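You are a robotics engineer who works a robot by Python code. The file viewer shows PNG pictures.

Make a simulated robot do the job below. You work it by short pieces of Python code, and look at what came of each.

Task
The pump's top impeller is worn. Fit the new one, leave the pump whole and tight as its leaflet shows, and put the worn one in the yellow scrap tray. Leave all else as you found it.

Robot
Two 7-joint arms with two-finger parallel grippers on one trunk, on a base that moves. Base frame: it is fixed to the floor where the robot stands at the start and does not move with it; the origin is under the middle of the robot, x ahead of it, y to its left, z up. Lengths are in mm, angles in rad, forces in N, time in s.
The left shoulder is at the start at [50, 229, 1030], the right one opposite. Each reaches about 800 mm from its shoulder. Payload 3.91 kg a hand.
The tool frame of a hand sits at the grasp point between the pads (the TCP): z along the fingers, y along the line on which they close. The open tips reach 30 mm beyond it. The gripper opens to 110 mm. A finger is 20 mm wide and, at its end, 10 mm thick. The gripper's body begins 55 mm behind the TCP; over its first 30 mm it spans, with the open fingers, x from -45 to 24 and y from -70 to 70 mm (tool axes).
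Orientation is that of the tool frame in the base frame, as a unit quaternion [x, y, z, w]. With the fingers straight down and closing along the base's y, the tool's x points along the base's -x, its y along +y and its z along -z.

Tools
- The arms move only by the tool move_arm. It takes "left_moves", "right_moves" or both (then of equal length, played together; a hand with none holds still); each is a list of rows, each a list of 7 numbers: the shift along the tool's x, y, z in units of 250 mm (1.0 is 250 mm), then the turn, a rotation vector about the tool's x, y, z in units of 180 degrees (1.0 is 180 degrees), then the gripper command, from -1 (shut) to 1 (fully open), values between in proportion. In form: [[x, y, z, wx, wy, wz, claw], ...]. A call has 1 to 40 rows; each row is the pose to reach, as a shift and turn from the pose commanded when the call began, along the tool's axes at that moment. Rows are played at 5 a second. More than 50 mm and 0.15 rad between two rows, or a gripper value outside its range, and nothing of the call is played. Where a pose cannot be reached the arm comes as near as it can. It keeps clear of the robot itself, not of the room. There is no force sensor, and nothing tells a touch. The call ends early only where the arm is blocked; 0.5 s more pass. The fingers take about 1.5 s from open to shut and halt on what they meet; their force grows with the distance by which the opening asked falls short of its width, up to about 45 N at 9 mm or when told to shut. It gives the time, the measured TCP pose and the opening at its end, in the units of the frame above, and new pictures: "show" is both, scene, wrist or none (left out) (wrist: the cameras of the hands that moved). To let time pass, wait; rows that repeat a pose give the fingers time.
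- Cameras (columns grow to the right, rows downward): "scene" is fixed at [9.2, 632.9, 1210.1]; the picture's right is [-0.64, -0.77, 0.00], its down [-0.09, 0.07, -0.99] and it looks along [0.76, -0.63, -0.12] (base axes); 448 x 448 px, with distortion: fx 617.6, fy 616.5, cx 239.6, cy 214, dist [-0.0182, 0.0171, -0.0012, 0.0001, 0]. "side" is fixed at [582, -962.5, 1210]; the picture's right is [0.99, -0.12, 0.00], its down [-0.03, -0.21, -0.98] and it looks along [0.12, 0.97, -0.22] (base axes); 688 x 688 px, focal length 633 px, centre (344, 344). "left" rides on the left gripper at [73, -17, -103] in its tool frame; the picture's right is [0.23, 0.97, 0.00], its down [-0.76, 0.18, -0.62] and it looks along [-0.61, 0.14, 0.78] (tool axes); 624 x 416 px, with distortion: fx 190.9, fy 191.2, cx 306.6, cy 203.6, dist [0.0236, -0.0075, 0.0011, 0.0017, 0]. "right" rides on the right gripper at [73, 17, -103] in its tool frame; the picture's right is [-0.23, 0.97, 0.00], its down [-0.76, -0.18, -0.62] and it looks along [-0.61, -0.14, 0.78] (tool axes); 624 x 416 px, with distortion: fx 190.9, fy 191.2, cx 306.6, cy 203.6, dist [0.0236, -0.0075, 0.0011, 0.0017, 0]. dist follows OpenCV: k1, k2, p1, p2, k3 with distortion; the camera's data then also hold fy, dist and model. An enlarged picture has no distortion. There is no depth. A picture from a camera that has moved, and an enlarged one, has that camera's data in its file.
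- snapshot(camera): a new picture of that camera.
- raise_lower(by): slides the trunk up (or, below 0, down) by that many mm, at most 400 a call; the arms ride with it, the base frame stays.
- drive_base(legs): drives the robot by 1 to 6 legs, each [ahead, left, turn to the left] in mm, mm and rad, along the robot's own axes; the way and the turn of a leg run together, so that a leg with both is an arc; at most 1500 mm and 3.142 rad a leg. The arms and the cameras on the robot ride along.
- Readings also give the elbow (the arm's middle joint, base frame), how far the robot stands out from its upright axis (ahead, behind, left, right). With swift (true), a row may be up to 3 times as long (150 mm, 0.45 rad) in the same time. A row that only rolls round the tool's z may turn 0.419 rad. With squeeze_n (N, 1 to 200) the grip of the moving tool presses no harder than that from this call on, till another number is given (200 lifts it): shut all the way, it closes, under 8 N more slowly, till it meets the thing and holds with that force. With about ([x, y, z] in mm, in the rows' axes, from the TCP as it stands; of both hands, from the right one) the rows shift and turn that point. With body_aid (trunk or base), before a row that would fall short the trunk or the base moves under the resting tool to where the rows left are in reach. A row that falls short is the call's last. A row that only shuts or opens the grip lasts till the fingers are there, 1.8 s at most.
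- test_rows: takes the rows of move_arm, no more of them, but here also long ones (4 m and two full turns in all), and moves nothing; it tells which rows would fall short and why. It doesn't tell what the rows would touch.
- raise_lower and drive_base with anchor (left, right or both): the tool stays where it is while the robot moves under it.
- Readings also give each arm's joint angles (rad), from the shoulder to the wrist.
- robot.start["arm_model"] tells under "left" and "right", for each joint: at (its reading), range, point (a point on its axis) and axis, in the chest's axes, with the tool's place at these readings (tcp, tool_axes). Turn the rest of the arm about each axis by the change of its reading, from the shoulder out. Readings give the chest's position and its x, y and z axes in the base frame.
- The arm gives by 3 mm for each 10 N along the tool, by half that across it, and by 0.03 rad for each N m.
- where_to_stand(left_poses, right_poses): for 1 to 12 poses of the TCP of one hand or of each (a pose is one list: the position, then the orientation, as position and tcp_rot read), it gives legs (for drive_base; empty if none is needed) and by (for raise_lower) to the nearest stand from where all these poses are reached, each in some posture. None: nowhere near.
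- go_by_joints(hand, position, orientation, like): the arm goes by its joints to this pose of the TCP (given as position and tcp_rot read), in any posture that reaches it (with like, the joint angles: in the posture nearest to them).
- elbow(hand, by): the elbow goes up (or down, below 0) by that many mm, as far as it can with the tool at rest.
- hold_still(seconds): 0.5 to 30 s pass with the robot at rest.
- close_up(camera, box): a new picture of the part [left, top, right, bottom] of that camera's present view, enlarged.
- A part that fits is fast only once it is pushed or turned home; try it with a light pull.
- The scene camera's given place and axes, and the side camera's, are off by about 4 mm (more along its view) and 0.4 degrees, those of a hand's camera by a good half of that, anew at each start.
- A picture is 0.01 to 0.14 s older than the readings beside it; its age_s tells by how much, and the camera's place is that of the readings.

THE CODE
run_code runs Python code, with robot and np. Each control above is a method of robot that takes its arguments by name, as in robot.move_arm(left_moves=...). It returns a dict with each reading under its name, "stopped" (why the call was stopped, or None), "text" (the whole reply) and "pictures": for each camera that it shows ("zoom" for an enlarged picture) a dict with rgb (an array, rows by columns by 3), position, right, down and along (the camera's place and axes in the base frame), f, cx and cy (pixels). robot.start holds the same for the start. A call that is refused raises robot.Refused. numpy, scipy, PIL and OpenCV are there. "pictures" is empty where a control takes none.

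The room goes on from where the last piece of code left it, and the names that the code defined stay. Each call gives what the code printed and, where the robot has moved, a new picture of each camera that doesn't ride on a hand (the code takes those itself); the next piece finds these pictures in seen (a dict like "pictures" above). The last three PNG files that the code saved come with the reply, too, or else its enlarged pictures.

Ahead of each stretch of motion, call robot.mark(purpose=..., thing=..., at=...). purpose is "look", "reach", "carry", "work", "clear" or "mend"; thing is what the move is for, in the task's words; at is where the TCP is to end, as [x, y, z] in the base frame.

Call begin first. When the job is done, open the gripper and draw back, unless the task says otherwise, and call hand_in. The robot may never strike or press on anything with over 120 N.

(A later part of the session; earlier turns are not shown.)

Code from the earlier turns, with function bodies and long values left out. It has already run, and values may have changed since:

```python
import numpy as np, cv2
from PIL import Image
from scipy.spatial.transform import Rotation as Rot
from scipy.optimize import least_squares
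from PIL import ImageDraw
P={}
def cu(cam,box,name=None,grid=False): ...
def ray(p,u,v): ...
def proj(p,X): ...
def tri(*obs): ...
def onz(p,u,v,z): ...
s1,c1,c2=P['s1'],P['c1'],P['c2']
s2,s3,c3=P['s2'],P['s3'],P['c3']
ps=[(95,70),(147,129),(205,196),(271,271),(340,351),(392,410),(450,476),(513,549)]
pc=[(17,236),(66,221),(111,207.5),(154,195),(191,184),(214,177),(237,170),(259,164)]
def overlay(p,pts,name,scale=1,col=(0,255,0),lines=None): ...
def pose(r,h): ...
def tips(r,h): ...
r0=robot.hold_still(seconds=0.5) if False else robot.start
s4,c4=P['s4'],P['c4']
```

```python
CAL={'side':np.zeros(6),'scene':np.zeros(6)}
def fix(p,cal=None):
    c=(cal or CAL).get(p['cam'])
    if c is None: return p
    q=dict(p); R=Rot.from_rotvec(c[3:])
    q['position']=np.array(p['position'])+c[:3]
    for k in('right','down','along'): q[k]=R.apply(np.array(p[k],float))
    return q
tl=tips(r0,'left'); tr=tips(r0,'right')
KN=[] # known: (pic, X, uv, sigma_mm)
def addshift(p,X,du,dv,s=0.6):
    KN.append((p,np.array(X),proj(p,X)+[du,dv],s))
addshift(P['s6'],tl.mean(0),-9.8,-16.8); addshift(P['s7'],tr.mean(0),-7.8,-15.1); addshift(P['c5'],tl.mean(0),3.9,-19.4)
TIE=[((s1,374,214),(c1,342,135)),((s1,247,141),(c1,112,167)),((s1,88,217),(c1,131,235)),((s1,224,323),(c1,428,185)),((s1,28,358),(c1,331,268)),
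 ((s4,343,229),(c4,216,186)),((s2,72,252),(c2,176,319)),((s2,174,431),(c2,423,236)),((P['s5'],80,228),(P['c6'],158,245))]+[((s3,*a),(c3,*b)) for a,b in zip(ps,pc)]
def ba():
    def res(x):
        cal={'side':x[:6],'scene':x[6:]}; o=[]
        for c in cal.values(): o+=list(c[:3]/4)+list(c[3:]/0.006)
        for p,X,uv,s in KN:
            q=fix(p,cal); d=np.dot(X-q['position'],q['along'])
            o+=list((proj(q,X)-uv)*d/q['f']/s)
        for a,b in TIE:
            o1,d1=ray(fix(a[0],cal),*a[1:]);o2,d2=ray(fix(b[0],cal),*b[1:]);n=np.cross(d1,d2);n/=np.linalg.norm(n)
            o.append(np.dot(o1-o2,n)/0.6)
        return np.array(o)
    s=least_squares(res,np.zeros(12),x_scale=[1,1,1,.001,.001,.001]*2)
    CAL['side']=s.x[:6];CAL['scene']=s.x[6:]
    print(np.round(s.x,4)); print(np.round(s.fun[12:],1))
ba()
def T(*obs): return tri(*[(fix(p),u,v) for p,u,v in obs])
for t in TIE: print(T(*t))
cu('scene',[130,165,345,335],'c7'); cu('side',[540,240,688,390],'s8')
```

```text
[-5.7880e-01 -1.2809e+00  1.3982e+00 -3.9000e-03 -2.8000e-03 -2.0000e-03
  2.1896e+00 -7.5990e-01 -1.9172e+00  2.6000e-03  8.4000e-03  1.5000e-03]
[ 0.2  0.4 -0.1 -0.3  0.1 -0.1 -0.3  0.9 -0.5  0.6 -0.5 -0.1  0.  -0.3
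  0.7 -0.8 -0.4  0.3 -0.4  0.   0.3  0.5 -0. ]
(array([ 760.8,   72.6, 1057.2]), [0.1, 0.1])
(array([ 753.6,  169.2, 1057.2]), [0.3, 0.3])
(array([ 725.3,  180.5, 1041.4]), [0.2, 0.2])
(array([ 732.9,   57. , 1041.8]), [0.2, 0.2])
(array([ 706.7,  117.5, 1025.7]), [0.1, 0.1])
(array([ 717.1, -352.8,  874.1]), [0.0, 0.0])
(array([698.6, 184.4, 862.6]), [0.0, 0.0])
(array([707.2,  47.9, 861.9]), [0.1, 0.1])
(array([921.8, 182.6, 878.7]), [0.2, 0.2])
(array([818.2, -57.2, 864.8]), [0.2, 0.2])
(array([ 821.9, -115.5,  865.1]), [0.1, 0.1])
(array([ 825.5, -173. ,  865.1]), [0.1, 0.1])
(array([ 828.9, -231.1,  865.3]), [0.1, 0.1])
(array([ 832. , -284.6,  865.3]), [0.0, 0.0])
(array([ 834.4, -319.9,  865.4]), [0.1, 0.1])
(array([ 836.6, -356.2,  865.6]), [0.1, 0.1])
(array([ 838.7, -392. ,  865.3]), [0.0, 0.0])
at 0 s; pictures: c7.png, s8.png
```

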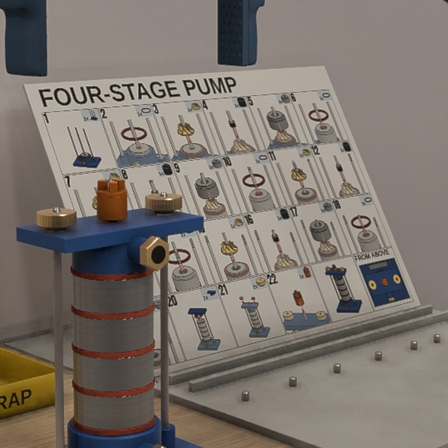

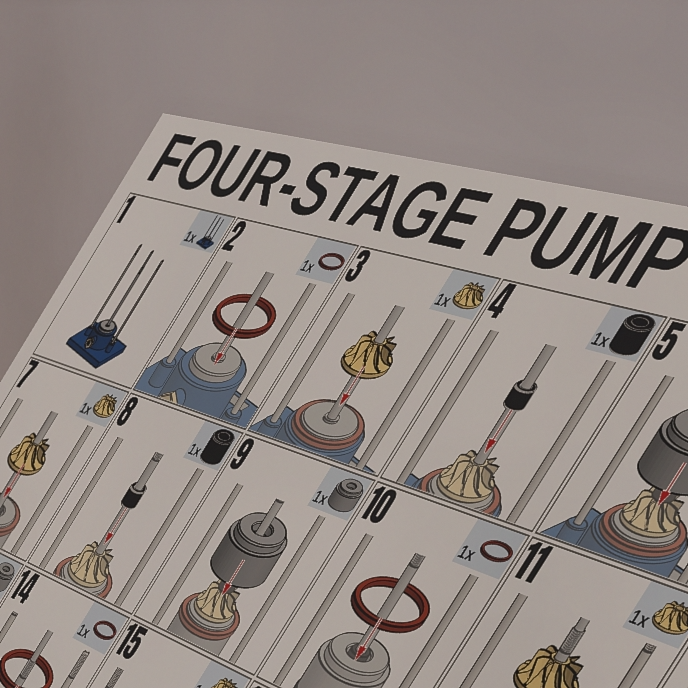

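```python
print('leaflet top', T((P['s8'],162,114),(P['c7'],23,84)))
def zat(p,u,v,xy):
    o,d=ray(fix(p),u,v); t=np.dot(np.array(xy)-o[:2],d[:2])/np.dot(d[:2],d[:2]); X=o+t*d; return X.round(1)
C=np.array([757.2,120.9]); RR=np.array([760.8,72.6]); RL=np.array([753.6,169.2])
# silhouettes
for n,uv,xy in [('nut top L',(294,232),RR),('nut top R',(454,232),RR),('nut bot L',(294,281),RR),('nut bot R',(454,281),RR),('collar L',(330,303),RR),('collar R',(417,303),RR),
  ('coup top L',(250,138),C),('coup top R',(373,138),C),('coup bot L',(251,247),C),('jaw top',(311,97),C),
  ('ring1 top L',(142,440),C),('ring1 bot L',(142,459),C),('ring1 top R',(476,440),C),('ring2 top L',(141,595),C),('ring2 bot L',(141,614),C),('cas L',(147,530),C),('cas R',(471,530),C),
  ('rod L',(354,420),RR),('rod R',(389,420),RR)]:
    print(n,zat(s1,*uv,xy))
print('cov FR bot',T((s1,224,379),(c1,428,209)), 'cov BR top',onz(fix(s1),556,313,1041.6),'cov BL',onz(fix(c1),27,208,1041.6))
print('hex top',zat(s1,50,292,[709,117.7]),zat(s1,50,424,[709,117.7]),'cyl',zat(s1,100,307,[718,118.3]),zat(s1,100,405,[718,118.3]))
S=fix(dict(robot.start['pictures']['side'],cam='side'))
for n,uv in [('plate FL',(305,435)),('plate FR',(357,584)),('plate BR',(621,557))]: print(n,onz(S,*uv,857))
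for n,uv in [('table FR',(353,609)),('table FL',(243,266))]: print(n,onz(S,*uv,850))
print('rail',onz(fix(s3),197,43,866),onz(S,569,546,866))
f4=fix(s4)
print('imp', [zat(s4,*uv,[717.1,-352.8]) for uv in [(106,362),(576,366),(108,398),(294,229),(392,229),(267,229),(420,229)]])
def Rz(a): return Rot.from_euler('z',a,degrees=True)
R0=Rot.from_quat([0,1,0,0])
def RD(a): return Rz(a)*R0
poses=[list(p)+list(RD(a).as_quat()) for p,a in [([757,121,1150],93.6),([757,121,1010],93.6),([754,169,1080],93.6),([970,115,900],0),([717,-353,890],93.6),([760,-100,900],93.6)]]
print(robot.where_to_stand(right_poses=poses))
```

```text
leaflet top (array([1074.9,    3.9, 1114.8]), [0.4, 0.4])
nut top L [ 747.4   74.7 1054.1]
nut top R [ 774.2   70.1 1054.4]
nut bot L [ 747.5   74.7 1045.7]
nut bot R [ 774.4   70.1 1046. ]
collar L [ 753.6   73.8 1041.9]
collar R [ 768.2   71.3 1042.1]
coup top L [ 746.9  122.5 1063.8]
coup top R [ 768.5  119.  1064. ]
coup bot L [ 747.3  122.4 1044.3]
jaw top [ 757.6  120.8 1071.2]
ring1 top L [ 728.2  124.8 1009.3]
ring1 bot L [ 728.2  124.8 1005.8]
ring1 top R [ 787.2  115.2 1009.9]
ring2 top L [728.2 124.8 980.9]
ring2 bot L [728.2 124.8 977.4]
cas L [729.2 124.7 992.8]
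cas R [786.6 115.3 993.5]
rod L [ 757.9   73.1 1021.7]
rod R [ 763.8   72.1 1021.7]
cov FR bot (array([ 733.1,   56.6, 1032.8]), [0.8, 0.8]) cov BR top [ 790.4   61.3 1041.6] cov BL [ 782.6  183.6 1041.6]
hex top [ 710.7  117.5 1037.6] [ 710.7  117.5 1013.9] cyl [ 719.7  118.1 1034.7] [ 719.7  118.1 1017. ]
plate FL [638.2 -31.2 857. ]
plate FR [ 661.7 -431.8  857. ]
plate BR [ 937.7 -417.6  857. ]
table FR [ 654.1 -459.2  850. ]
table FL [ 459.5 2750.2  850. ]
rail [862.1 -36.5 866. ] [ 886.6 -405.5  866. ]
imp [array([ 697.3, -349.1,  860.8]), array([ 736.7, -357.8,  862.7]), array([ 697.5, -349.1,  857.4]), array([ 713. , -351.9,  873.9]), array([ 721.2, -353.7,  874.4]), array([ 710.7, -351.5,  873.8]), array([ 723.5, -354.3,  874.5])]
{'stopped': None, 'text': 'legs: [[300.0, 225.0, 0.0], [0.0, 0.0, 0.524]]\nby: 0.0', 'legs': [[300.0, 225.0, 0.0], [0.0, 0.0, 0.524]], 'by': 0.0, 'pictures': {}}
at 0 s; pictures: scene, side
```

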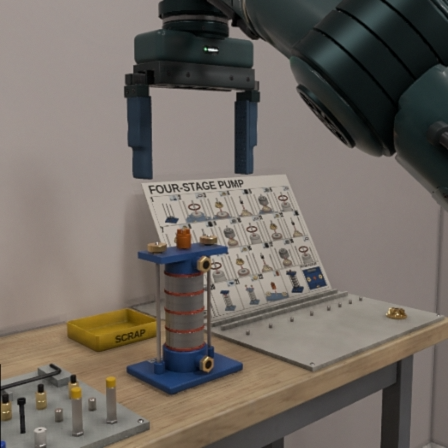

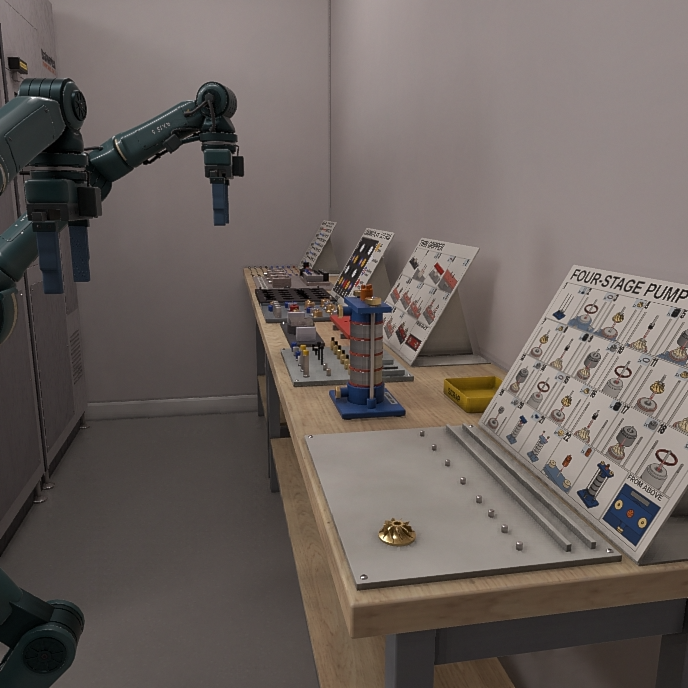

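```python
AM=robot.start['arm_model']
def fk(h,q):
    m=AM[h]; R=np.eye(3); t=np.zeros(3); pts=[]
    for i in range(7):
        a=np.array(m['axis'][i]);a=a/np.linalg.norm(a); p=np.array(m['point'][i])
        pts.append(R@p+t)
        Ri=Rot.from_rotvec(a*(q[i]-m['at'][i])).as_matrix()
        t=R@(p-Ri@p)+t; R=R@Ri
    return R@np.array(m['tcp'])+t, R@np.array(m['tool_axes']).T, np.array(pts)
pts=np.array(AM['left']['point'])
print(np.linalg.norm(pts[3]-pts[1]),np.linalg.norm(pts[5]-pts[3]))
for q4 in (0.035,0.3,0.6,1.0):
    q=list(AM['left']['at']);q[3]=q4; _,_,pp=fk('left',q); print(q4,np.linalg.norm(pp[5]-pp[1]))
for a in (93.6,-86.4):
    poses=[list(p)+list(RD(b).as_quat()) for p,b in [([757,121,1150],a),([757,121,1010],a),([754,169,1080],a),([960,115,887],0),([717,-353,887],a),([760,-100,887],a)]]
    print(robot.where_to_stand(left_poses=poses)['text'])
print(robot.test_rows(left_moves=[[-0.4,0,0,0,0,0,1]])['text'])
Image.fromarray(robot.snapshot(camera='side')['pictures']['side']['rgb'][480:688,0:208]).resize((624,624)).save('a.png')
cu('right',[230,0,430,80],'r1')
```

```text
310.6637088557336 300.6740594065275
0.035 610.6326255031497
0.3 609.1592159704069
0.6 594.6162084105838
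1.0 554.5591617649638
legs: [[375.0, -150.0, 0.0], [0.0, 0.0, -0.262]]
by: 0.0
legs: [[375.0, -150.0, 0.0], [0.0, 0.0, -0.262]]
by: 0.0
left hand would fall short: row 1 (row 1: joint 6, 7 at its end (1 is at the shoulder); short by 78.0 mm and 0.0 rad; the last pose is in reach with the trunk moved by 250.0 mm; with body_aid the robot looks for a place from which the rows are in reach)
at 0 s; pictures: scene, side, a.png, r1.png
```

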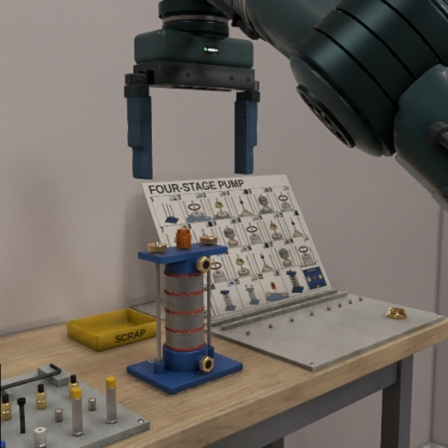

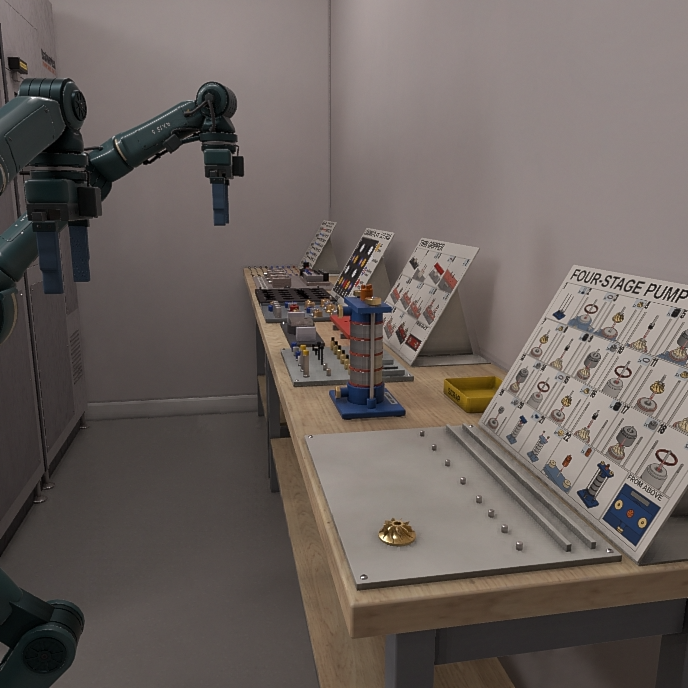

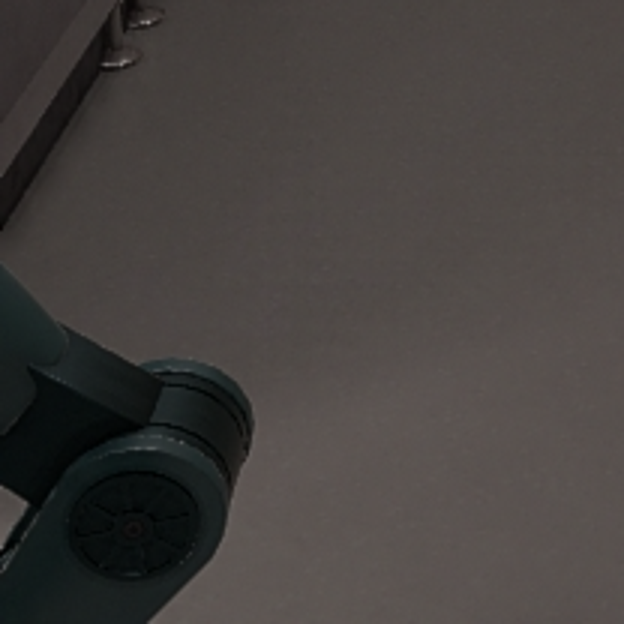

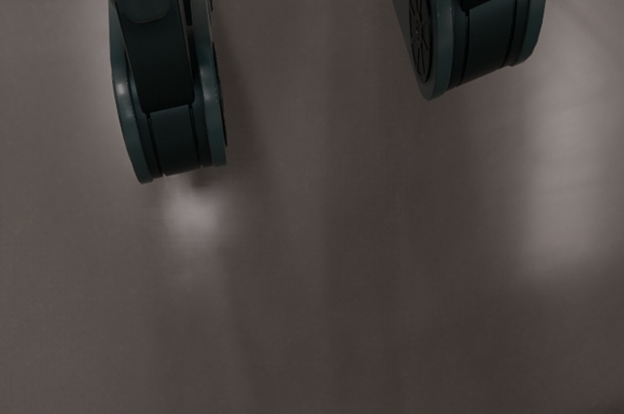

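```python
def ik_sw(h,stand,p,R,el_ang,q0s=None):
    # stand: x,y,heading(deg),chest z ; el_ang: 0 = elbow outward horizontal, +90 = up
    Rb=Rz(stand[2]); c=np.array([stand[0],stand[1],stand[3]])
    pl=Rb.inv().apply(np.array(p,float)-c); Rl=(Rb.inv()*R).as_matrix()
    lo,hi=np.array(AM[h]['range']).T
    S=np.array(AM[h]['point'][1]); W=pl-190*Rl[:,2]; n=(W-S)/np.linalg.norm(W-S)
    out=np.cross([0,0,1],n)*(1 if h=='left' else -1); out/=np.linalg.norm(out); up=np.cross(n,out)*(1 if h=='left' else -1)
    e=out*np.cos(np.radians(el_ang))+up*np.sin(np.radians(el_ang))
    def res(q):
        t,Rm,pp=fk(h,q); v=pp[3]-S; v=v-n*np.dot(v,n)
        return np.r_[(t-pl),200*Rot.from_matrix(Rm@Rl.T).as_rotvec(),50*(v/np.linalg.norm(v)-e)]
    best=None
    for j7 in (-1.5,1.5):
        q0=np.array(AM[h]['at']);q0[6]=j7;q0[5]=1.5;q0[3]=1.4
        s=least_squares(res,q0,bounds=(lo,hi),max_nfev=60)
        if best is None or s.cost<best.cost: best=s
        if best.cost<1e-3: break
    t,Rm,pp=fk(h,best.x)
    return best.x.round(2),round(best.cost,2),(Rb.apply(pp[3])+c).round(0),round(float(np.min(np.minimum(best.x-lo,hi-best.x)[:6])),2)
stand=(320,-150,-15,1230)
for p,a in [([757,121,1150],93.6),([757,121,1075],93.6),([757,121,1010],93.6),([960,125,887],93.6),([717,-353,887],93.6),([740,-100,887],93.6)]:
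    for el in (-20,10,40):
        print(p,el,*ik_sw('left',stand,p,RD(a),el))
```

```text
[757, 121, 1150] -20 [ 1.14  1.35 -0.7   2.04 -1.44  2.01 -0.57] 0.42 [ 581.  328. 1211.] 0.0
[757, 121, 1150] 10 [ 2.8   1.31 -2.57  2.04 -1.25  1.66 -0.65] 10.09 [ 549.  333. 1309.] 0.0
[757, 121, 1150] 40 [ 2.78  1.26 -2.57  2.02 -1.23  1.64 -0.65] 420.21 [ 554.  326. 1322.] 0.0
[757, 121, 1075] -20 [ 0.54  1.29 -0.28  2.1  -1.65  1.93 -0.61] 0.0 [ 565.  328. 1162.] 0.08
[757, 121, 1075] 10 [ 2.6   1.39 -2.57  2.1  -1.42  1.52 -0.63] 5.16 [ 552.  339. 1277.] 0.0
[757, 121, 1075] 40 [ 2.58  1.33 -2.57  2.08 -1.39  1.51 -0.62] 378.4 [ 562.  332. 1292.] 0.0
[757, 121, 1010] -20 [ 0.26  1.21 -0.17  2.11 -1.82  1.83 -0.67] 0.0 [ 549.  325. 1127.] 0.18
[757, 121, 1010] 10 [ 2.32  1.42 -2.48  2.11 -1.57  1.37 -0.61] 0.0 [ 558.  339. 1258.] 0.08
[757, 121, 1010] 40 [ 2.37  1.34 -2.57  2.08 -1.53  1.34 -0.6 ] 271.82 [ 571.  330. 1276.] 0.0
[960, 125, 887] -20 [ 0.98  0.78 -0.95  0.97 -2.01  1.49 -1.17] 0.0 [ 673.  207. 1111.] 0.52
[960, 125, 887] 10 [ 1.32  0.85 -1.66  0.97 -1.55  1.24 -1.12] 0.0 [ 690.  215. 1173.] 0.76
[960, 125, 887] 40 [ 1.63  0.75 -2.35  0.97 -1.06  1.01 -1.19] 0.0 [ 709.  190. 1229.] 0.22
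[717, -353, 887] -20 [ 1.13 -0.07 -1.48  1.2  -2.02  1.52  0.02] 0.0 [ 686.  -55. 1101.] 0.33
[717, -353, 887] 10 [ 1.42 -0.11 -1.9   1.2  -1.6   1.23  0.09] 0.0 [ 706.  -70. 1178.] 0.29
[717, -353, 887] 40 [ 1.67 -0.25 -2.29  1.2  -1.14  0.94  0.03] 0.0 [ 690. -107. 1248.] 0.15
[740, -100, 887] -20 [ 0.87  0.71 -1.22  1.92 -2.1   1.61 -0.14] 0.0 [ 662.  190. 1076.] 0.4
[740, -100, 887] 10 [ 1.43  0.71 -1.91  1.92 -1.84  1.21  0.03] 0.0 [ 711.  178. 1188.] 0.59
[740, -100, 887] 40 [ 1.84  0.47 -2.46  1.92 -1.58  0.78  0.1 ] 0.0 [ 728.  111. 1291.] 0.11
at 0 s; pictures: none, as the robot has not moved
```

```python
for stand in [(320,-200,-8,1260),(345,-230,0,1260),(290,-200,-15,1270)]:
  print('stand',stand,'shoulder',(Rz(stand[2]).apply([50,229,0])+[stand[0],stand[1],stand[3]]).round())
  for p,a in [([757,121,1140],93.6),([757,121,1075],93.6),([757,121,1010],93.6),([952,100,887],93.6),([717,-353,887],93.6),([740,-100,887],93.6)]:
    for el in (-15,10):
        print(p,el,*ik_sw('left',stand,p,RD(a),el))
print(onz(fix(P['s5']),285,388,878.7),onz(fix(P['c6']),268,144,878.7),onz(fix(P['c6']),48,194,878.7))
```

```text
stand (320, -200, -8, 1260) shoulder [ 401.   20. 1260.]
[757, 121, 1140] -15 [ 1.18  1.31 -0.88  1.95 -1.55  1.89 -0.76] 0.0 [ 534.  299. 1235.] 0.12
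[757, 121, 1140] 10 [ 2.53  1.26 -2.45  1.95 -1.32  1.53 -0.81] 0.0 [ 514.  299. 1338.] 0.11
[757, 121, 1075] -15 [ 0.78  1.28 -0.64  1.97 -1.7   1.8  -0.79] 0.0 [ 524.  299. 1200.] 0.21
[757, 121, 1075] 10 [ 2.24  1.32 -2.31  1.97 -1.47  1.43 -0.78] 0.0 [ 521.  303. 1305.] 0.26
[757, 121, 1010] -15 [ 0.52  1.22 -0.53  1.95 -1.85  1.7  -0.83] 0.0 [ 513.  294. 1167.] 0.31
[757, 121, 1010] 10 [ 1.79  1.35 -2.01  1.95 -1.61  1.34 -0.77] 0.0 [ 528.  303. 1270.] 0.55
[952, 100, 887] -15 [ 1.1   0.59 -1.16  0.71 -1.93  1.36 -1.3 ] 0.0 [ 662.  143. 1145.] 0.64
[952, 100, 887] 10 [ 1.28  0.62 -1.67  0.71 -1.52  1.21 -1.27] 0.0 [ 674.  147. 1181.] 0.68
[717, -353, 887] -15 [ 1.13 -0.07 -1.6   1.23 -1.99  1.43 -0.03] 0.0 [ 671.  -60. 1128.] 0.33
[717, -353, 887] 10 [ 1.37 -0.12 -1.94  1.23 -1.65  1.18  0.03] 0.0 [ 689.  -77. 1192.] 0.28
[740, -100, 887] -15 [ 0.92  0.7  -1.35  1.83 -2.1   1.49 -0.27] 0.0 [ 626.  176. 1112.] 0.52
[740, -100, 887] 10 [ 1.36  0.68 -1.91  1.83 -1.87  1.17 -0.13] 0.0 [ 670.  165. 1201.] 0.65
stand (345, -230, 0, 1260) shoulder [ 3.95e+02 -1.00e+00  1.26e+03]
[757, 121, 1140] -15 [ 1.3   1.2  -1.02  1.9  -1.57  1.89 -0.84] 0.0 [ 521.  282. 1236.] 0.12
[757, 121, 1140] 10 [ 2.28  1.19 -2.2   1.9  -1.32  1.53 -0.88] 0.0 [ 502.  280. 1337.] 0.36
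[757, 121, 1075] -15 [ 1.    1.19 -0.86  1.92 -1.71  1.8  -0.86] 0.0 [ 511.  281. 1201.] 0.21
[757, 121, 1075] 10 [ 2.02  1.23 -2.09  1.92 -1.46  1.43 -0.86] 0.0 [ 508.  285. 1304.] 0.47
[757, 121, 1010] -15 [ 0.76  1.15 -0.77  1.9  -1.85  1.69 -0.9 ] 0.0 [ 501.  276. 1168.] 0.31
[757, 121, 1010] 10 [ 1.71  1.23 -1.93  1.9  -1.6   1.34 -0.84] 0.0 [ 515.  285. 1269.] 0.61
[952, 100, 887] -15 [ 1.15  0.45 -1.22  0.6  -1.91  1.35 -1.39] 0.0 [ 661.  116. 1150.] 0.56
[952, 100, 887] 10 [ 1.29  0.46 -1.7   0.6  -1.5   1.22 -1.37] 0.0 [ 670.  119. 1179.] 0.56
[717, -353, 887] -15 [ 1.12 -0.13 -1.65  1.29 -2.    1.43 -0.04] 0.0 [ 669.  -60. 1126.] 0.27
[717, -353, 887] 10 [ 1.37 -0.19 -1.97  1.29 -1.67  1.18  0.03] 0.0 [ 689.  -77. 1194.] 0.21
[740, -100, 887] -15 [ 0.95  0.64 -1.41  1.83 -2.1   1.49 -0.33] 0.0 [ 609.  168. 1112.] 0.52
[740, -100, 887] 10 [ 1.37  0.61 -1.93  1.83 -1.87  1.17 -0.19] 0.0 [ 654.  160. 1201.] 0.63
stand (290, -200, -15, 1270) shoulder [ 398.    8. 1270.]
[757, 121, 1140] -15 [ 0.72  1.42 -0.44  1.93 -1.58  1.88 -0.81] 0.0 [ 525.  290. 1240.] 0.13
[757, 121, 1140] 10 [ 2.67  1.43 -2.57  1.92 -1.42  1.63 -0.82] 24.89 [ 515.  293. 1311.] 0.0
[757, 121, 1075] -15 [ 0.3   1.34 -0.16  1.95 -1.73  1.78 -0.84] 0.0 [ 515.  289. 1205.] 0.23
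[757, 121, 1075] 10 [ 2.49  1.47 -2.57  1.94 -1.52  1.47 -0.82] 5.42 [ 515.  295. 1294.] 0.0
[757, 121, 1010] -15 [ 0.13  1.25 -0.14  1.92 -1.87  1.68 -0.87] 0.0 [ 505.  283. 1173.] 0.33
[757, 121, 1010] 10 [ 1.9   1.48 -2.15  1.92 -1.63  1.32 -0.81] 0.0 [ 522.  293. 1274.] 0.42
[952, 100, 887] -15 [ 1.06  0.67 -1.09  0.61 -1.92  1.33 -1.37] 0.0 [ 662.  122. 1154.] 0.57
[952, 100, 887] 10 [ 1.22  0.7  -1.6   0.61 -1.51  1.2  -1.35] 0.0 [ 672.  125. 1184.] 0.57
[717, -353, 887] -15 [ 1.11  0.07 -1.55  1.24 -2.    1.41 -0.04] 0.0 [ 667.  -62. 1133.] 0.47
[717, -353, 887] 10 [ 1.36  0.03 -1.93  1.24 -1.67  1.16  0.02] 0.0 [ 687.  -79. 1197.] 0.43
[740, -100, 887] -15 [ 0.8   0.81 -1.22  1.81 -2.12  1.47 -0.31] 0.0 [ 615.  170. 1118.] 0.54
[740, -100, 887] 10 [ 1.3   0.83 -1.86  1.81 -1.89  1.15 -0.16] 0.0 [ 661.  160. 1205.] 0.7
[929.8  60.8 878.7] [1034.6   64.1  878.7] [1024.6  188.3  878.7]
at 0 s; pictures: none, as the robot has not moved
```

```python
robot.mark(purpose='reach',thing='pump coupling',at=[757,121,1085])
r=robot.raise_lower(by=230,anchor='left'); print(r['text'])
if not r['stopped']:
    r=robot.drive_base(legs=[[345,-210,0]]); print(r['text'])
```

```text
clock: 4.1
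left_position: [504.0, 279.0, 1199.3]
left_tcp_rot: [0.0, 1.0, 0.0, 0.001]
left_grip_width: 110.0
left_joint angles: [2.332, 0.702, -2.325, 1.496, -0.998, 1.438, -2.604]
left_elbow: [237.6, 418.2, 1416.3]
right_position: [332.0, -116.6, 1364.4]
right_tcp_rot: [0.001, 1.0, 0.0, 0.0]
right_grip_width: 109.8
right_joint angles: [2.161, 0.557, -1.29, 1.738, -0.915, 2.012, -1.733]
right_elbow: [274.6, -373.2, 1415.9]
trunk travel left (down, up): [-480.0, 23.0]
robot x, y, heading: [-3.3, 0.3, 0.001]
stands out: [550.0, 295.0, 492.0, 443.0]
chest position: [-1.1, -0.2, 1258.2]
chest axes: [[1.0, 0.0, 0.0], [0.0, 1.0, 0.0], [0.0, 0.0, 1.0]]
clock: 6.9
left_position: [834.4, 72.7, 1199.9]
left_tcp_rot: [-0.004, 1.0, 0.001, 0.001]
left_grip_width: 110.0
left_joint angles: [2.334, 0.702, -2.325, 1.496, -0.998, 1.44, -2.604]
left_elbow: [568.3, 211.1, 1414.8]
right_position: [667.2, -325.7, 1365.5]
right_tcp_rot: [-0.002, 1.0, 0.0, 0.0]
right_grip_width: 109.8
right_joint angles: [2.161, 0.557, -1.288, 1.738, -0.915, 2.012, -1.733]
right_elbow: [609.7, -582.5, 1413.2]
trunk travel left (down, up): [-478.0, 25.0]
robot x, y, heading: [333.8, -211.3, 0.009]
stands out: [550.0, 295.0, 492.0, 443.0]
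chest position: [333.6, -211.2, 1256.8]
chest axes: [[1.0, 0.0068, -0.0005], [-0.0068, 1.0, 0.0001], [0.0005, -0.0001, 1.0]]
at 7 s; pictures: scene, side
```

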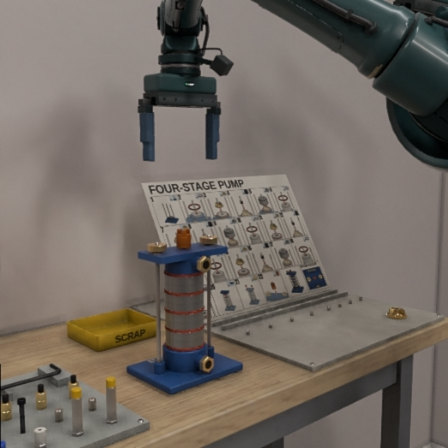

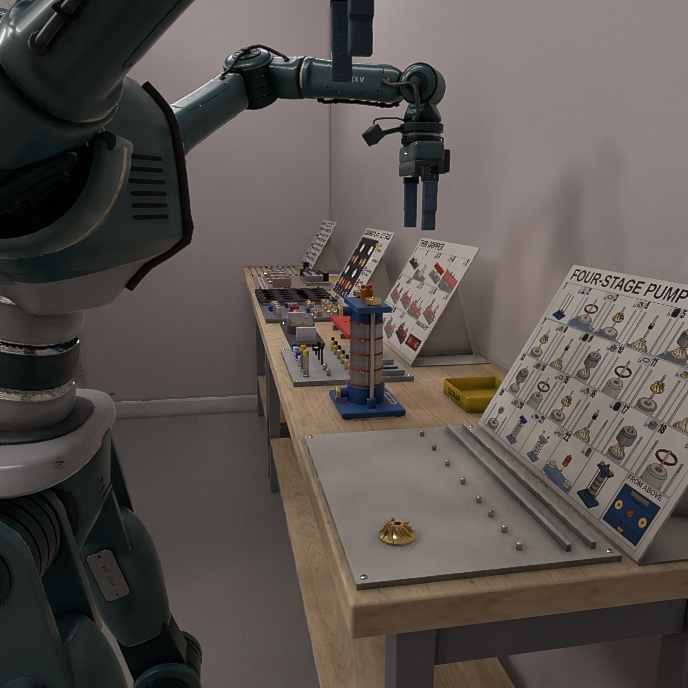

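```python
import time
H='left'
def yaw_of(R):
    x=R.apply([1,0,0]); return np.degrees(np.arctan2(-x[1],-x[0]))
p_,R_=pose(r,H)
cmd=np.array([*p_,yaw_of(R_),110.0])   # x,y,z,yaw(deg, unwrapped),opening
LAST=r; LOG=[]
PY=93.6
def plan(wps,start=None,acc=450.):
    # wps: dicts/tuples (x,y,z,yaw,w,v,blend); None keeps the value
    cur=np.array(cmd if start is None else start,float); pts=[cur]; vs=[]; bl=[0]
    for w in wps:
        w=list(w)+[None]*(7-len(w))
        n=np.array([pts[-1][i] if w[i] is None else w[i] for i in range(5)],float)
        pts.append(n); vs.append(w[5] or 220.); bl.append(w[6] or 0)
    bl[-1]=0
    def L(a,b): return max(np.linalg.norm(b[:3]-a[:3]),abs(b[3]-a[3])*5.6,abs(b[4]-a[4])*1.0,1e-6)
    D=[pts[0]];V=[vs[0]]
    for i in range(len(vs)):
        a,b=pts[i],pts[i+1]; l=L(a,b)
        f0=min(bl[i]/l,.5); f1=min(bl[i+1]/l,.5)
        A=a+(b-a)*f0; B=b-(b-a)*f1; n=max(2,int(l/0.5))
        for t in np.linspace(0,1,n+1)[1:]: D.append(A+(B-A)*t);V.append(vs[i])
        if f1>0:
            c=pts[i+2]; Cc=b+(c-b)*min(bl[i+1]/L(b,c),.5)
            for t in np.linspace(0,1,81)[1:]: D.append((1-t)**2*B+2*t*(1-t)*b+t*t*Cc);V.append(max(vs[i],vs[i+1]))
        elif i<len(vs)-1:
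            c=pts[i+2]; u1=(b-a)[:4]*[1,1,1,5.6];u2=(c-b)[:4]*[1,1,1,5.6]
            if np.dot(u1,u2)<0.95*np.linalg.norm(u1)*np.linalg.norm(u2): V[-1]=min(V[-1],15)
    D=np.array(D);V=np.array(V,float);ds=np.array([L(D[i],D[i+1]) for i in range(len(D)-1)])
    V[0]=min(V[0],40);V[-1]=min(V[-1],15)
    for i in range(len(ds)): V[i+1]=min(V[i+1],np.sqrt(V[i]**2+2*acc*ds[i]))
    for i in range(len(ds)-1,-1,-1): V[i]=min(V[i],np.sqrt(V[i+1]**2+2*acc*ds[i]))
    t=np.r_[0,np.cumsum(ds/((V[1:]+V[:-1])/2))]; n=max(1,int(np.ceil(t[-1]/0.2-1e-6)))
    ts=np.linspace(0,t[-1],n+1)[1:]
    return np.stack([np.interp(ts,t,D[:,k]) for k in range(5)],1)
def rows_of(tr,start=None):
    c=np.array(cmd if start is None else start); Rc=RD(c[3])
    return [[*map(float,Rc.inv().apply(q[:3]-c[:3])/250),0.,0.,float(-(q[3]-c[3])/180),float(np.clip(q[4]/55-1,-1,1))] for q in tr]
def status(r):
    p,R=pose(r,H); z=R.apply([0,0,1]); dy=(yaw_of(R)-cmd[3]+180)%360-180
    print(f"t={r['clock']} cmd={np.round(cmd,1)} meas-cmd={np.round(p-cmd[:3],1)} dyaw={dy:.1f} tilt={np.round(z[:2],3)} w={r[H+'_grip_width']} q={np.round(r[H+'_joint angles'],2)} elbz={r[H+'_elbow'][2]} chest={r['chest position'][2]}",'STOPPED: '+str(r['stopped']) if r['stopped'] else '')
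def play(tr,quiet=False,**kw):
    global cmd,LAST
    tr=np.atleast_2d(tr)
    for i in range(0,len(tr),40):
        part=tr[i:i+40]
        r=robot.move_arm(left_moves=rows_of(part),**kw)
        cmd=np.array(part[-1]); LAST=r; LOG.append((cmd.copy(),r))
        if r['stopped'] or 'short' in r['text']:
            status(r); print(r['text']); raise RuntimeError('stopped')
    if not quiet: status(r)
    return r
def go(*wps,**kw): return play(plan(wps),**kw)
def test(*wps,start=None):
    tr=plan(wps,start=start); t=tr if len(tr)<=40 else tr[np.linspace(0,len(tr)-1,40).astype(int)]
    print(len(tr),robot.test_rows(left_moves=rows_of(t))['text'])
print(cmd)
test((757.2,120.9,1135,PY,36,None,20),(None,None,1115))
test((757.2,120.9,1135,PY,36,None,20),(None,None,1078),(None,None,1130),(740,-100,1130),(None,None,887))
test((757.2,120.9,1135,PY,36,None,20),(950,100,1135),(None,None,887))
test((757.2,120.9,1135,PY,36,None,20),(717,-353,1000),(None,None,887))
test((761,72,1135,PY,36,None,20),(None,None,1078),(None,None,None,-20),(None,None,None,290))
```

```text
[8.34400000e+02 7.27000000e+01 1.19990000e+03 4.58249205e-01
 1.10000000e+02]
15 every row is in reach
33 every row is in reach
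26 every row is in reach
30 every row is in reach
73 every row is in reach
at 7 s; pictures: scene, side
```

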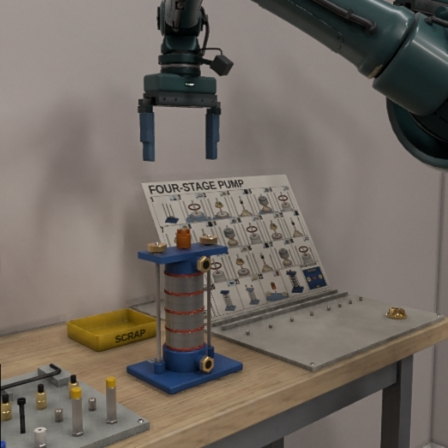

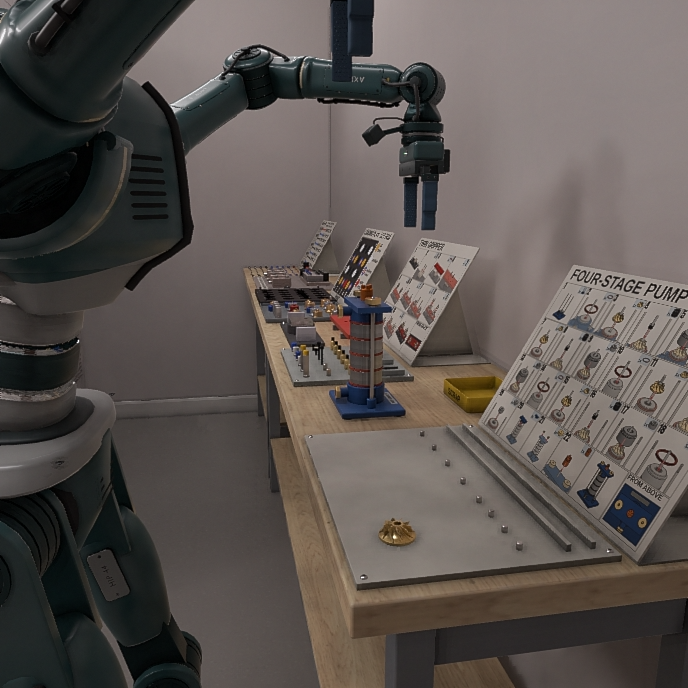

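```python
BASE={c:dict(robot.start['pictures'][c],cam=c) for c in('side','scene')}
def rect(cam,X,half=30,ppm=None,pic=None):
    """metric view on the vertical plane through X facing the camera. s to the right, z up"""
    X=np.array(X,float); b=fix(BASE[cam])
    n=X-b['position']; n[2]=0; n/=np.linalg.norm(n); e=np.array([n[1],-n[0],0])
    if pic is None:
        cs=np.array([X+e*a*half+np.array([0,0,c*half]) for a in(-1,1) for c in(-1,1)])
        uv=proj(b,cs); lo=uv.min(0)-1; hi=uv.max(0)+2; W=b['rgb'].shape[0]
        pic=cu(cam,[max(0,lo[0]),max(0,lo[1]),min(W,hi[0]),min(W,hi[1])])
    ppm=ppm or 600/(2*half); N=int(round(2*half*ppm))
    g=(np.arange(N)+.5)/ppm-half
    Sg,Zg=np.meshgrid(g,-g); pts=X+Sg.reshape(-1,1)*e+Zg.reshape(-1,1)*np.array([0,0,1.])
    uv=(proj(fix(pic),pts)).reshape(N,N,2).astype(np.float32)
    im=cv2.remap(pic['rgb'],uv[...,0],uv[...,1],cv2.INTER_CUBIC)
    return dict(im=im,X=X,e=e,n=n,half=half,ppm=ppm,cam=cam,pic=pic,pos=b['position'],g=g)
def sz(V,Y):
    Y=np.atleast_2d(np.array(Y,float)); d=Y-V['pos']; t=np.dot(V['X']-V['pos'],V['n'])/(d@V['n']); Q=V['pos']+d*t[:,None]
    return np.stack([(Q-V['X'])@V['e'],Q[:,2]],1).squeeze()
def draw(V,pts=(),gain=1.0,gamma=0.75):
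    a=(255*np.clip(V['im']/255.*gain,0,1)**gamma).astype(np.uint8)
    im=Image.fromarray(a); d=ImageDraw.Draw(im); h=V['half']; k=V['ppm']; N=im.width; z0=V['X'][2]
    st=5 if h<=40 else 10
    for s in range(-int(h),int(h)+1):
        u=(s+h)*k-.5; d.line([u,N-1,u,N-(12 if s%st==0 else 5)],fill=(255,255,0))
        if s%st==0: d.text((u-6,N-25),str(s),fill=(255,255,0))
    for z in range(int(z0-h),int(z0+h)+1):
        v=(z0+h-z)*k-.5; d.line([0,v,12 if z%st==0 else 5,v],fill=(255,255,0))
        if z%st==0: d.text((14,v-5),str(z),fill=(255,255,0))
    for s,z in (np.atleast_2d(sz(V,pts)) if len(pts) else []):
        u=(s+h)*k-.5; v=(z0+h-z)*k-.5; d.line([u-4,v,u+4,v],fill=(0,255,0)); d.line([u,v-4,u,v+4],fill=(0,255,0))
    d.text((N-50,4),V['cam'],fill=(255,255,0))
    return im
def both(X,half=30,name='v',pts=(),show=True):
    Vs=[rect(c,X,half) for c in('side','scene')]
    if show:
        ims=[draw(V,pts) for V in Vs]; W=Image.new('RGB',(sum(i.width for i in ims),ims[0].height))
        W.paste(ims[0],(0,0));W.paste(ims[1],(ims[0].width,0));W.save(name+'.png')
    return Vs
def edges(V,z0,z1,thr=3.0):
    zz=V['X'][2]-V['g']; m=(zz>=z0)&(zz<=z1)
    pr=V['im'][m].astype(float).mean(0); from scipy.ndimage import gaussian_filter1d as gf
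    gr=np.linalg.norm(gf(pr,0.12*V['ppm'],axis=0,order=1),axis=1)*V['ppm']/5
    o=[]
    for i in range(2,len(gr)-2):
        if gr[i]>thr and gr[i]>=gr[i-1] and gr[i]>gr[i+1]:
            dd=(gr[i-1]-gr[i+1])/(2*(gr[i-1]-2*gr[i]+gr[i+1])); o.append((round(float(V['g'][i]+dd/V['ppm']),2),int(gr[i])))
    return o
def xy_from(Vs,ss):
    A=[];b=[]
    for V,s in zip(Vs,ss):
        Q=V['X']+s*V['e']; d=(Q-V['pos'])[:2]; m=np.array([d[1],-d[0]])/np.linalg.norm(d); A.append(m);b.append(m@Q[:2])
    return np.linalg.solve(A,b).round(2)
VC=both([*C,1055],25,'v1'); VR=both([*RR,1045],25,'v2'); VL=both([*RL,1045],25,'v3')
for V in VC: print('C',V['cam'],edges(V,1057,1061,5))
for V in VR: print('R',V['cam'],edges(V,1047,1052,5),edges(V,1021,1026,5))
for V in VL: print('L',V['cam'],edges(V,1047,1052,5),edges(V,1021,1026,5))
```

```text
C side [(-23.06, 8), (-22.63, 102), (-22.21, 19), (-20.69, 7), (-19.39, 7), (-17.64, 5), (-12.09, 5), (-11.1, 5), (-10.06, 13), (11.35, 17)]
C scene [(-24.69, 10), (-24.11, 14), (-23.39, 5), (-22.83, 8), (-22.09, 14), (-13.59, 33), (-13.17, 12), (-12.54, 28), (-12.05, 8), (-11.09, 11), (-10.75, 19), (10.96, 47), (11.71, 15), (12.23, 15), (13.06, 15), (16.02, 20), (16.71, 9), (17.39, 13), (18.44, 8), (19.27, 14), (23.57, 17)]
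R side [(-20.95, 5), (-13.7, 18), (-11.55, 11), (-7.5, 5), (-4.15, 8), (-1.53, 5), (0.66, 20), (1.38, 6), (1.8, 5), (2.47, 7), (3.17, 22), (4.33, 5), (5.46, 9), (13.54, 28), (19.24, 13), (19.44, 13), (19.79, 13), (21.51, 17), (22.33, 27)] [(-4.87, 8), (-3.0, 22), (-2.3, 8), (0.5, 15), (2.54, 7), (2.97, 90), (3.39, 10), (4.69, 5), (16.4, 7), (17.06, 54), (18.09, 10), (19.13, 5), (20.39, 7), (20.93, 10), (21.65, 6), (22.13, 19)]
R scene [(-24.41, 12), (-23.62, 12), (-22.74, 12), (-19.97, 16), (-18.83, 6), (-18.31, 9), (-17.55, 7), (-16.32, 10), (-13.57, 28), (-11.79, 16), (-11.07, 9), (-10.47, 8), (-8.82, 16), (-6.84, 11), (-4.55, 9), (-2.39, 5), (0.1, 12), (2.58, 8), (8.87, 12), (9.21, 8), (9.66, 9), (10.06, 7), (11.55, 7), (11.92, 7), (12.54, 8), (13.08, 12), (13.72, 47), (15.28, 10), (16.11, 10), (17.05, 10), (17.88, 10), (21.91, 13), (23.91, 9)] [(-10.94, 5), (-10.51, 6), (-10.1, 6), (-9.41, 6), (-7.03, 7), (-5.04, 5), (-4.5, 23), (-1.75, 7), (3.12, 43), (13.31, 18), (13.85, 14), (14.85, 18), (15.3, 12), (16.17, 6), (18.97, 22), (19.41, 6), (21.13, 11), (24.53, 10)]
L side [(-24.42, 21), (-20.04, 13), (-19.0, 13), (-18.61, 13), (-15.35, 15), (-13.61, 18), (-13.2, 10), (-12.44, 61), (-11.94, 9), (-10.24, 10), (-9.01, 10), (-7.9, 5), (-6.97, 6), (-6.35, 5), (-5.49, 7), (-4.73, 5), (-3.82, 6), (-2.93, 10), (-1.41, 11), (-0.45, 7), (-0.07, 5), (0.4, 14), (0.88, 6), (23.12, 14)] []
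L scene [(-13.68, 21), (-9.91, 11), (-8.77, 5), (-7.99, 14), (-5.86, 15), (-5.05, 5), (-3.53, 8), (-1.26, 8), (-0.66, 5), (1.19, 13), (3.59, 8), (7.89, 13), (9.75, 6), (10.44, 8), (11.42, 9), (13.5, 37), (17.6, 17), (18.07, 8), (19.57, 6), (19.98, 10)] [(-3.09, 12), (-2.59, 5), (-1.22, 9), (-0.97, 9), (0.34, 6), (2.24, 10), (2.94, 56), (9.98, 17)]
at 7 s; pictures: v1.png, v2.png, v3.png
```

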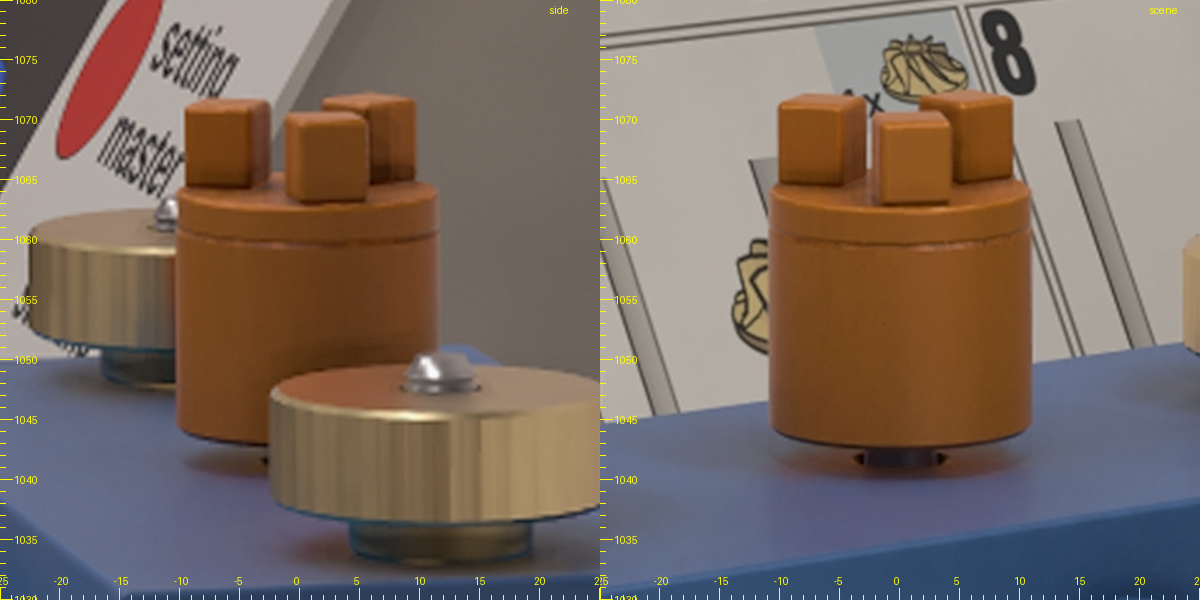

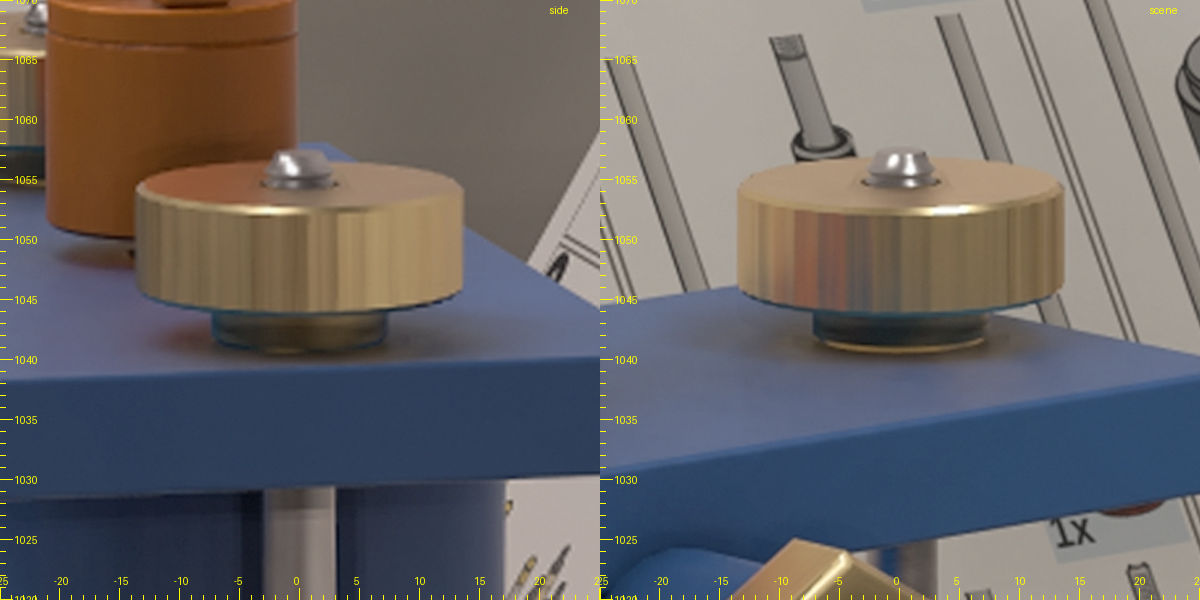

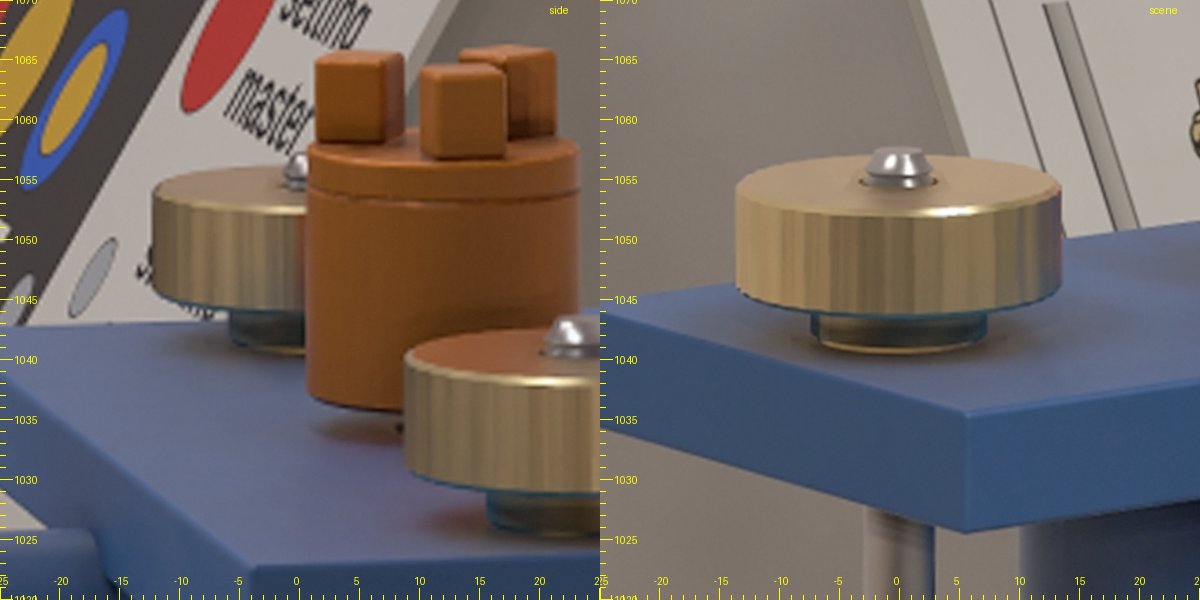

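```python
C=xy_from(VC,[0.65,0.1]); RR=xy_from(VR,[-0.08,0.07]); RL=xy_from(VL,[1.16,-0.09]); print(C,RR,RL,(RR+RL)/2,np.linalg.norm(RR-RL),np.degrees(np.arctan2(*(RL-RR)[::-1])))
def fcorn(p,yaw,w,zt=30):
    R=RD(yaw); return np.array([np.array(p)+R.apply([sx*10,sy*(w/2+t),zt]) for sy in(-1,1) for t in (0,10) for sx in (-1,1)])
def mtips(r=None):
    return tips(r or LAST,H)
robot.mark(purpose='reach',thing='pump coupling',at=[*C,1078])
r=go((*C,1135,PY,36,None,25),(None,None,1108,None,None,120))
Vs=both([*C,1075],30,'v1',mtips())
for V in Vs: print(V['cam'],edges(V,1083,1090,5),np.round(sz(V,mtips()),2).tolist())
```

```text
[757.77 120.38] [760.71  72.58] [754.69 168.63] [757.7   120.605] 96.2384689196581 93.58636137770058
t=10.3 cmd=[ 757.8  120.4 1108.    93.6   36. ] meas-cmd=[-1.4 -1.9 -0.2] dyaw=-0.2 tilt=[0.001 0.001] w=35.9 q=[ 2.15  1.12 -2.16  1.89 -1.36  1.44 -0.83] elbz=1330.8 chest=1260.8 
side [(-16.44, 5), (-14.61, 9), (-14.39, 9), (-13.72, 9), (-13.12, 9), (-12.23, 9), (-11.46, 10), (-9.44, 20), (-6.2, 5), (-5.05, 7), (-2.62, 6), (-2.19, 6), (-1.8, 12), (-1.35, 24), (-0.89, 22), (-0.5, 11), (-0.09, 7), (0.26, 9), (0.74, 16), (2.29, 7), (5.62, 8), (6.14, 7), (6.8, 7), (15.59, 32), (18.17, 6), (20.55, 5), (23.62, 6)] [[14.16, 1079.24], [18.82, 1076.85], [23.77, 1079.52], [28.59, 1077.13], [-20.65, 1078.25], [-16.58, 1075.82], [-30.43, 1077.97], [-26.53, 1075.53]]
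scene [(-27.35, 11), (-26.72, 8), (-26.44, 8), (-26.19, 8), (-25.83, 8), (-24.58, 26), (-22.62, 6), (-21.27, 7), (-18.58, 5), (-17.68, 6), (-15.55, 10), (-0.36, 109), (0.9, 9), (1.74, 10), (3.69, 14), (5.29, 11), (7.18, 39), (8.55, 8), (8.98, 7), (28.68, 31)] [[-16.5, 1078.98], [-0.83, 1080.67], [-22.38, 1080.1], [-6.77, 1081.76], [5.5, 1074.79], [21.37, 1076.58], [11.89, 1073.57], [27.8, 1075.4]]
at 10 s; pictures: scene, side, v1.png
```

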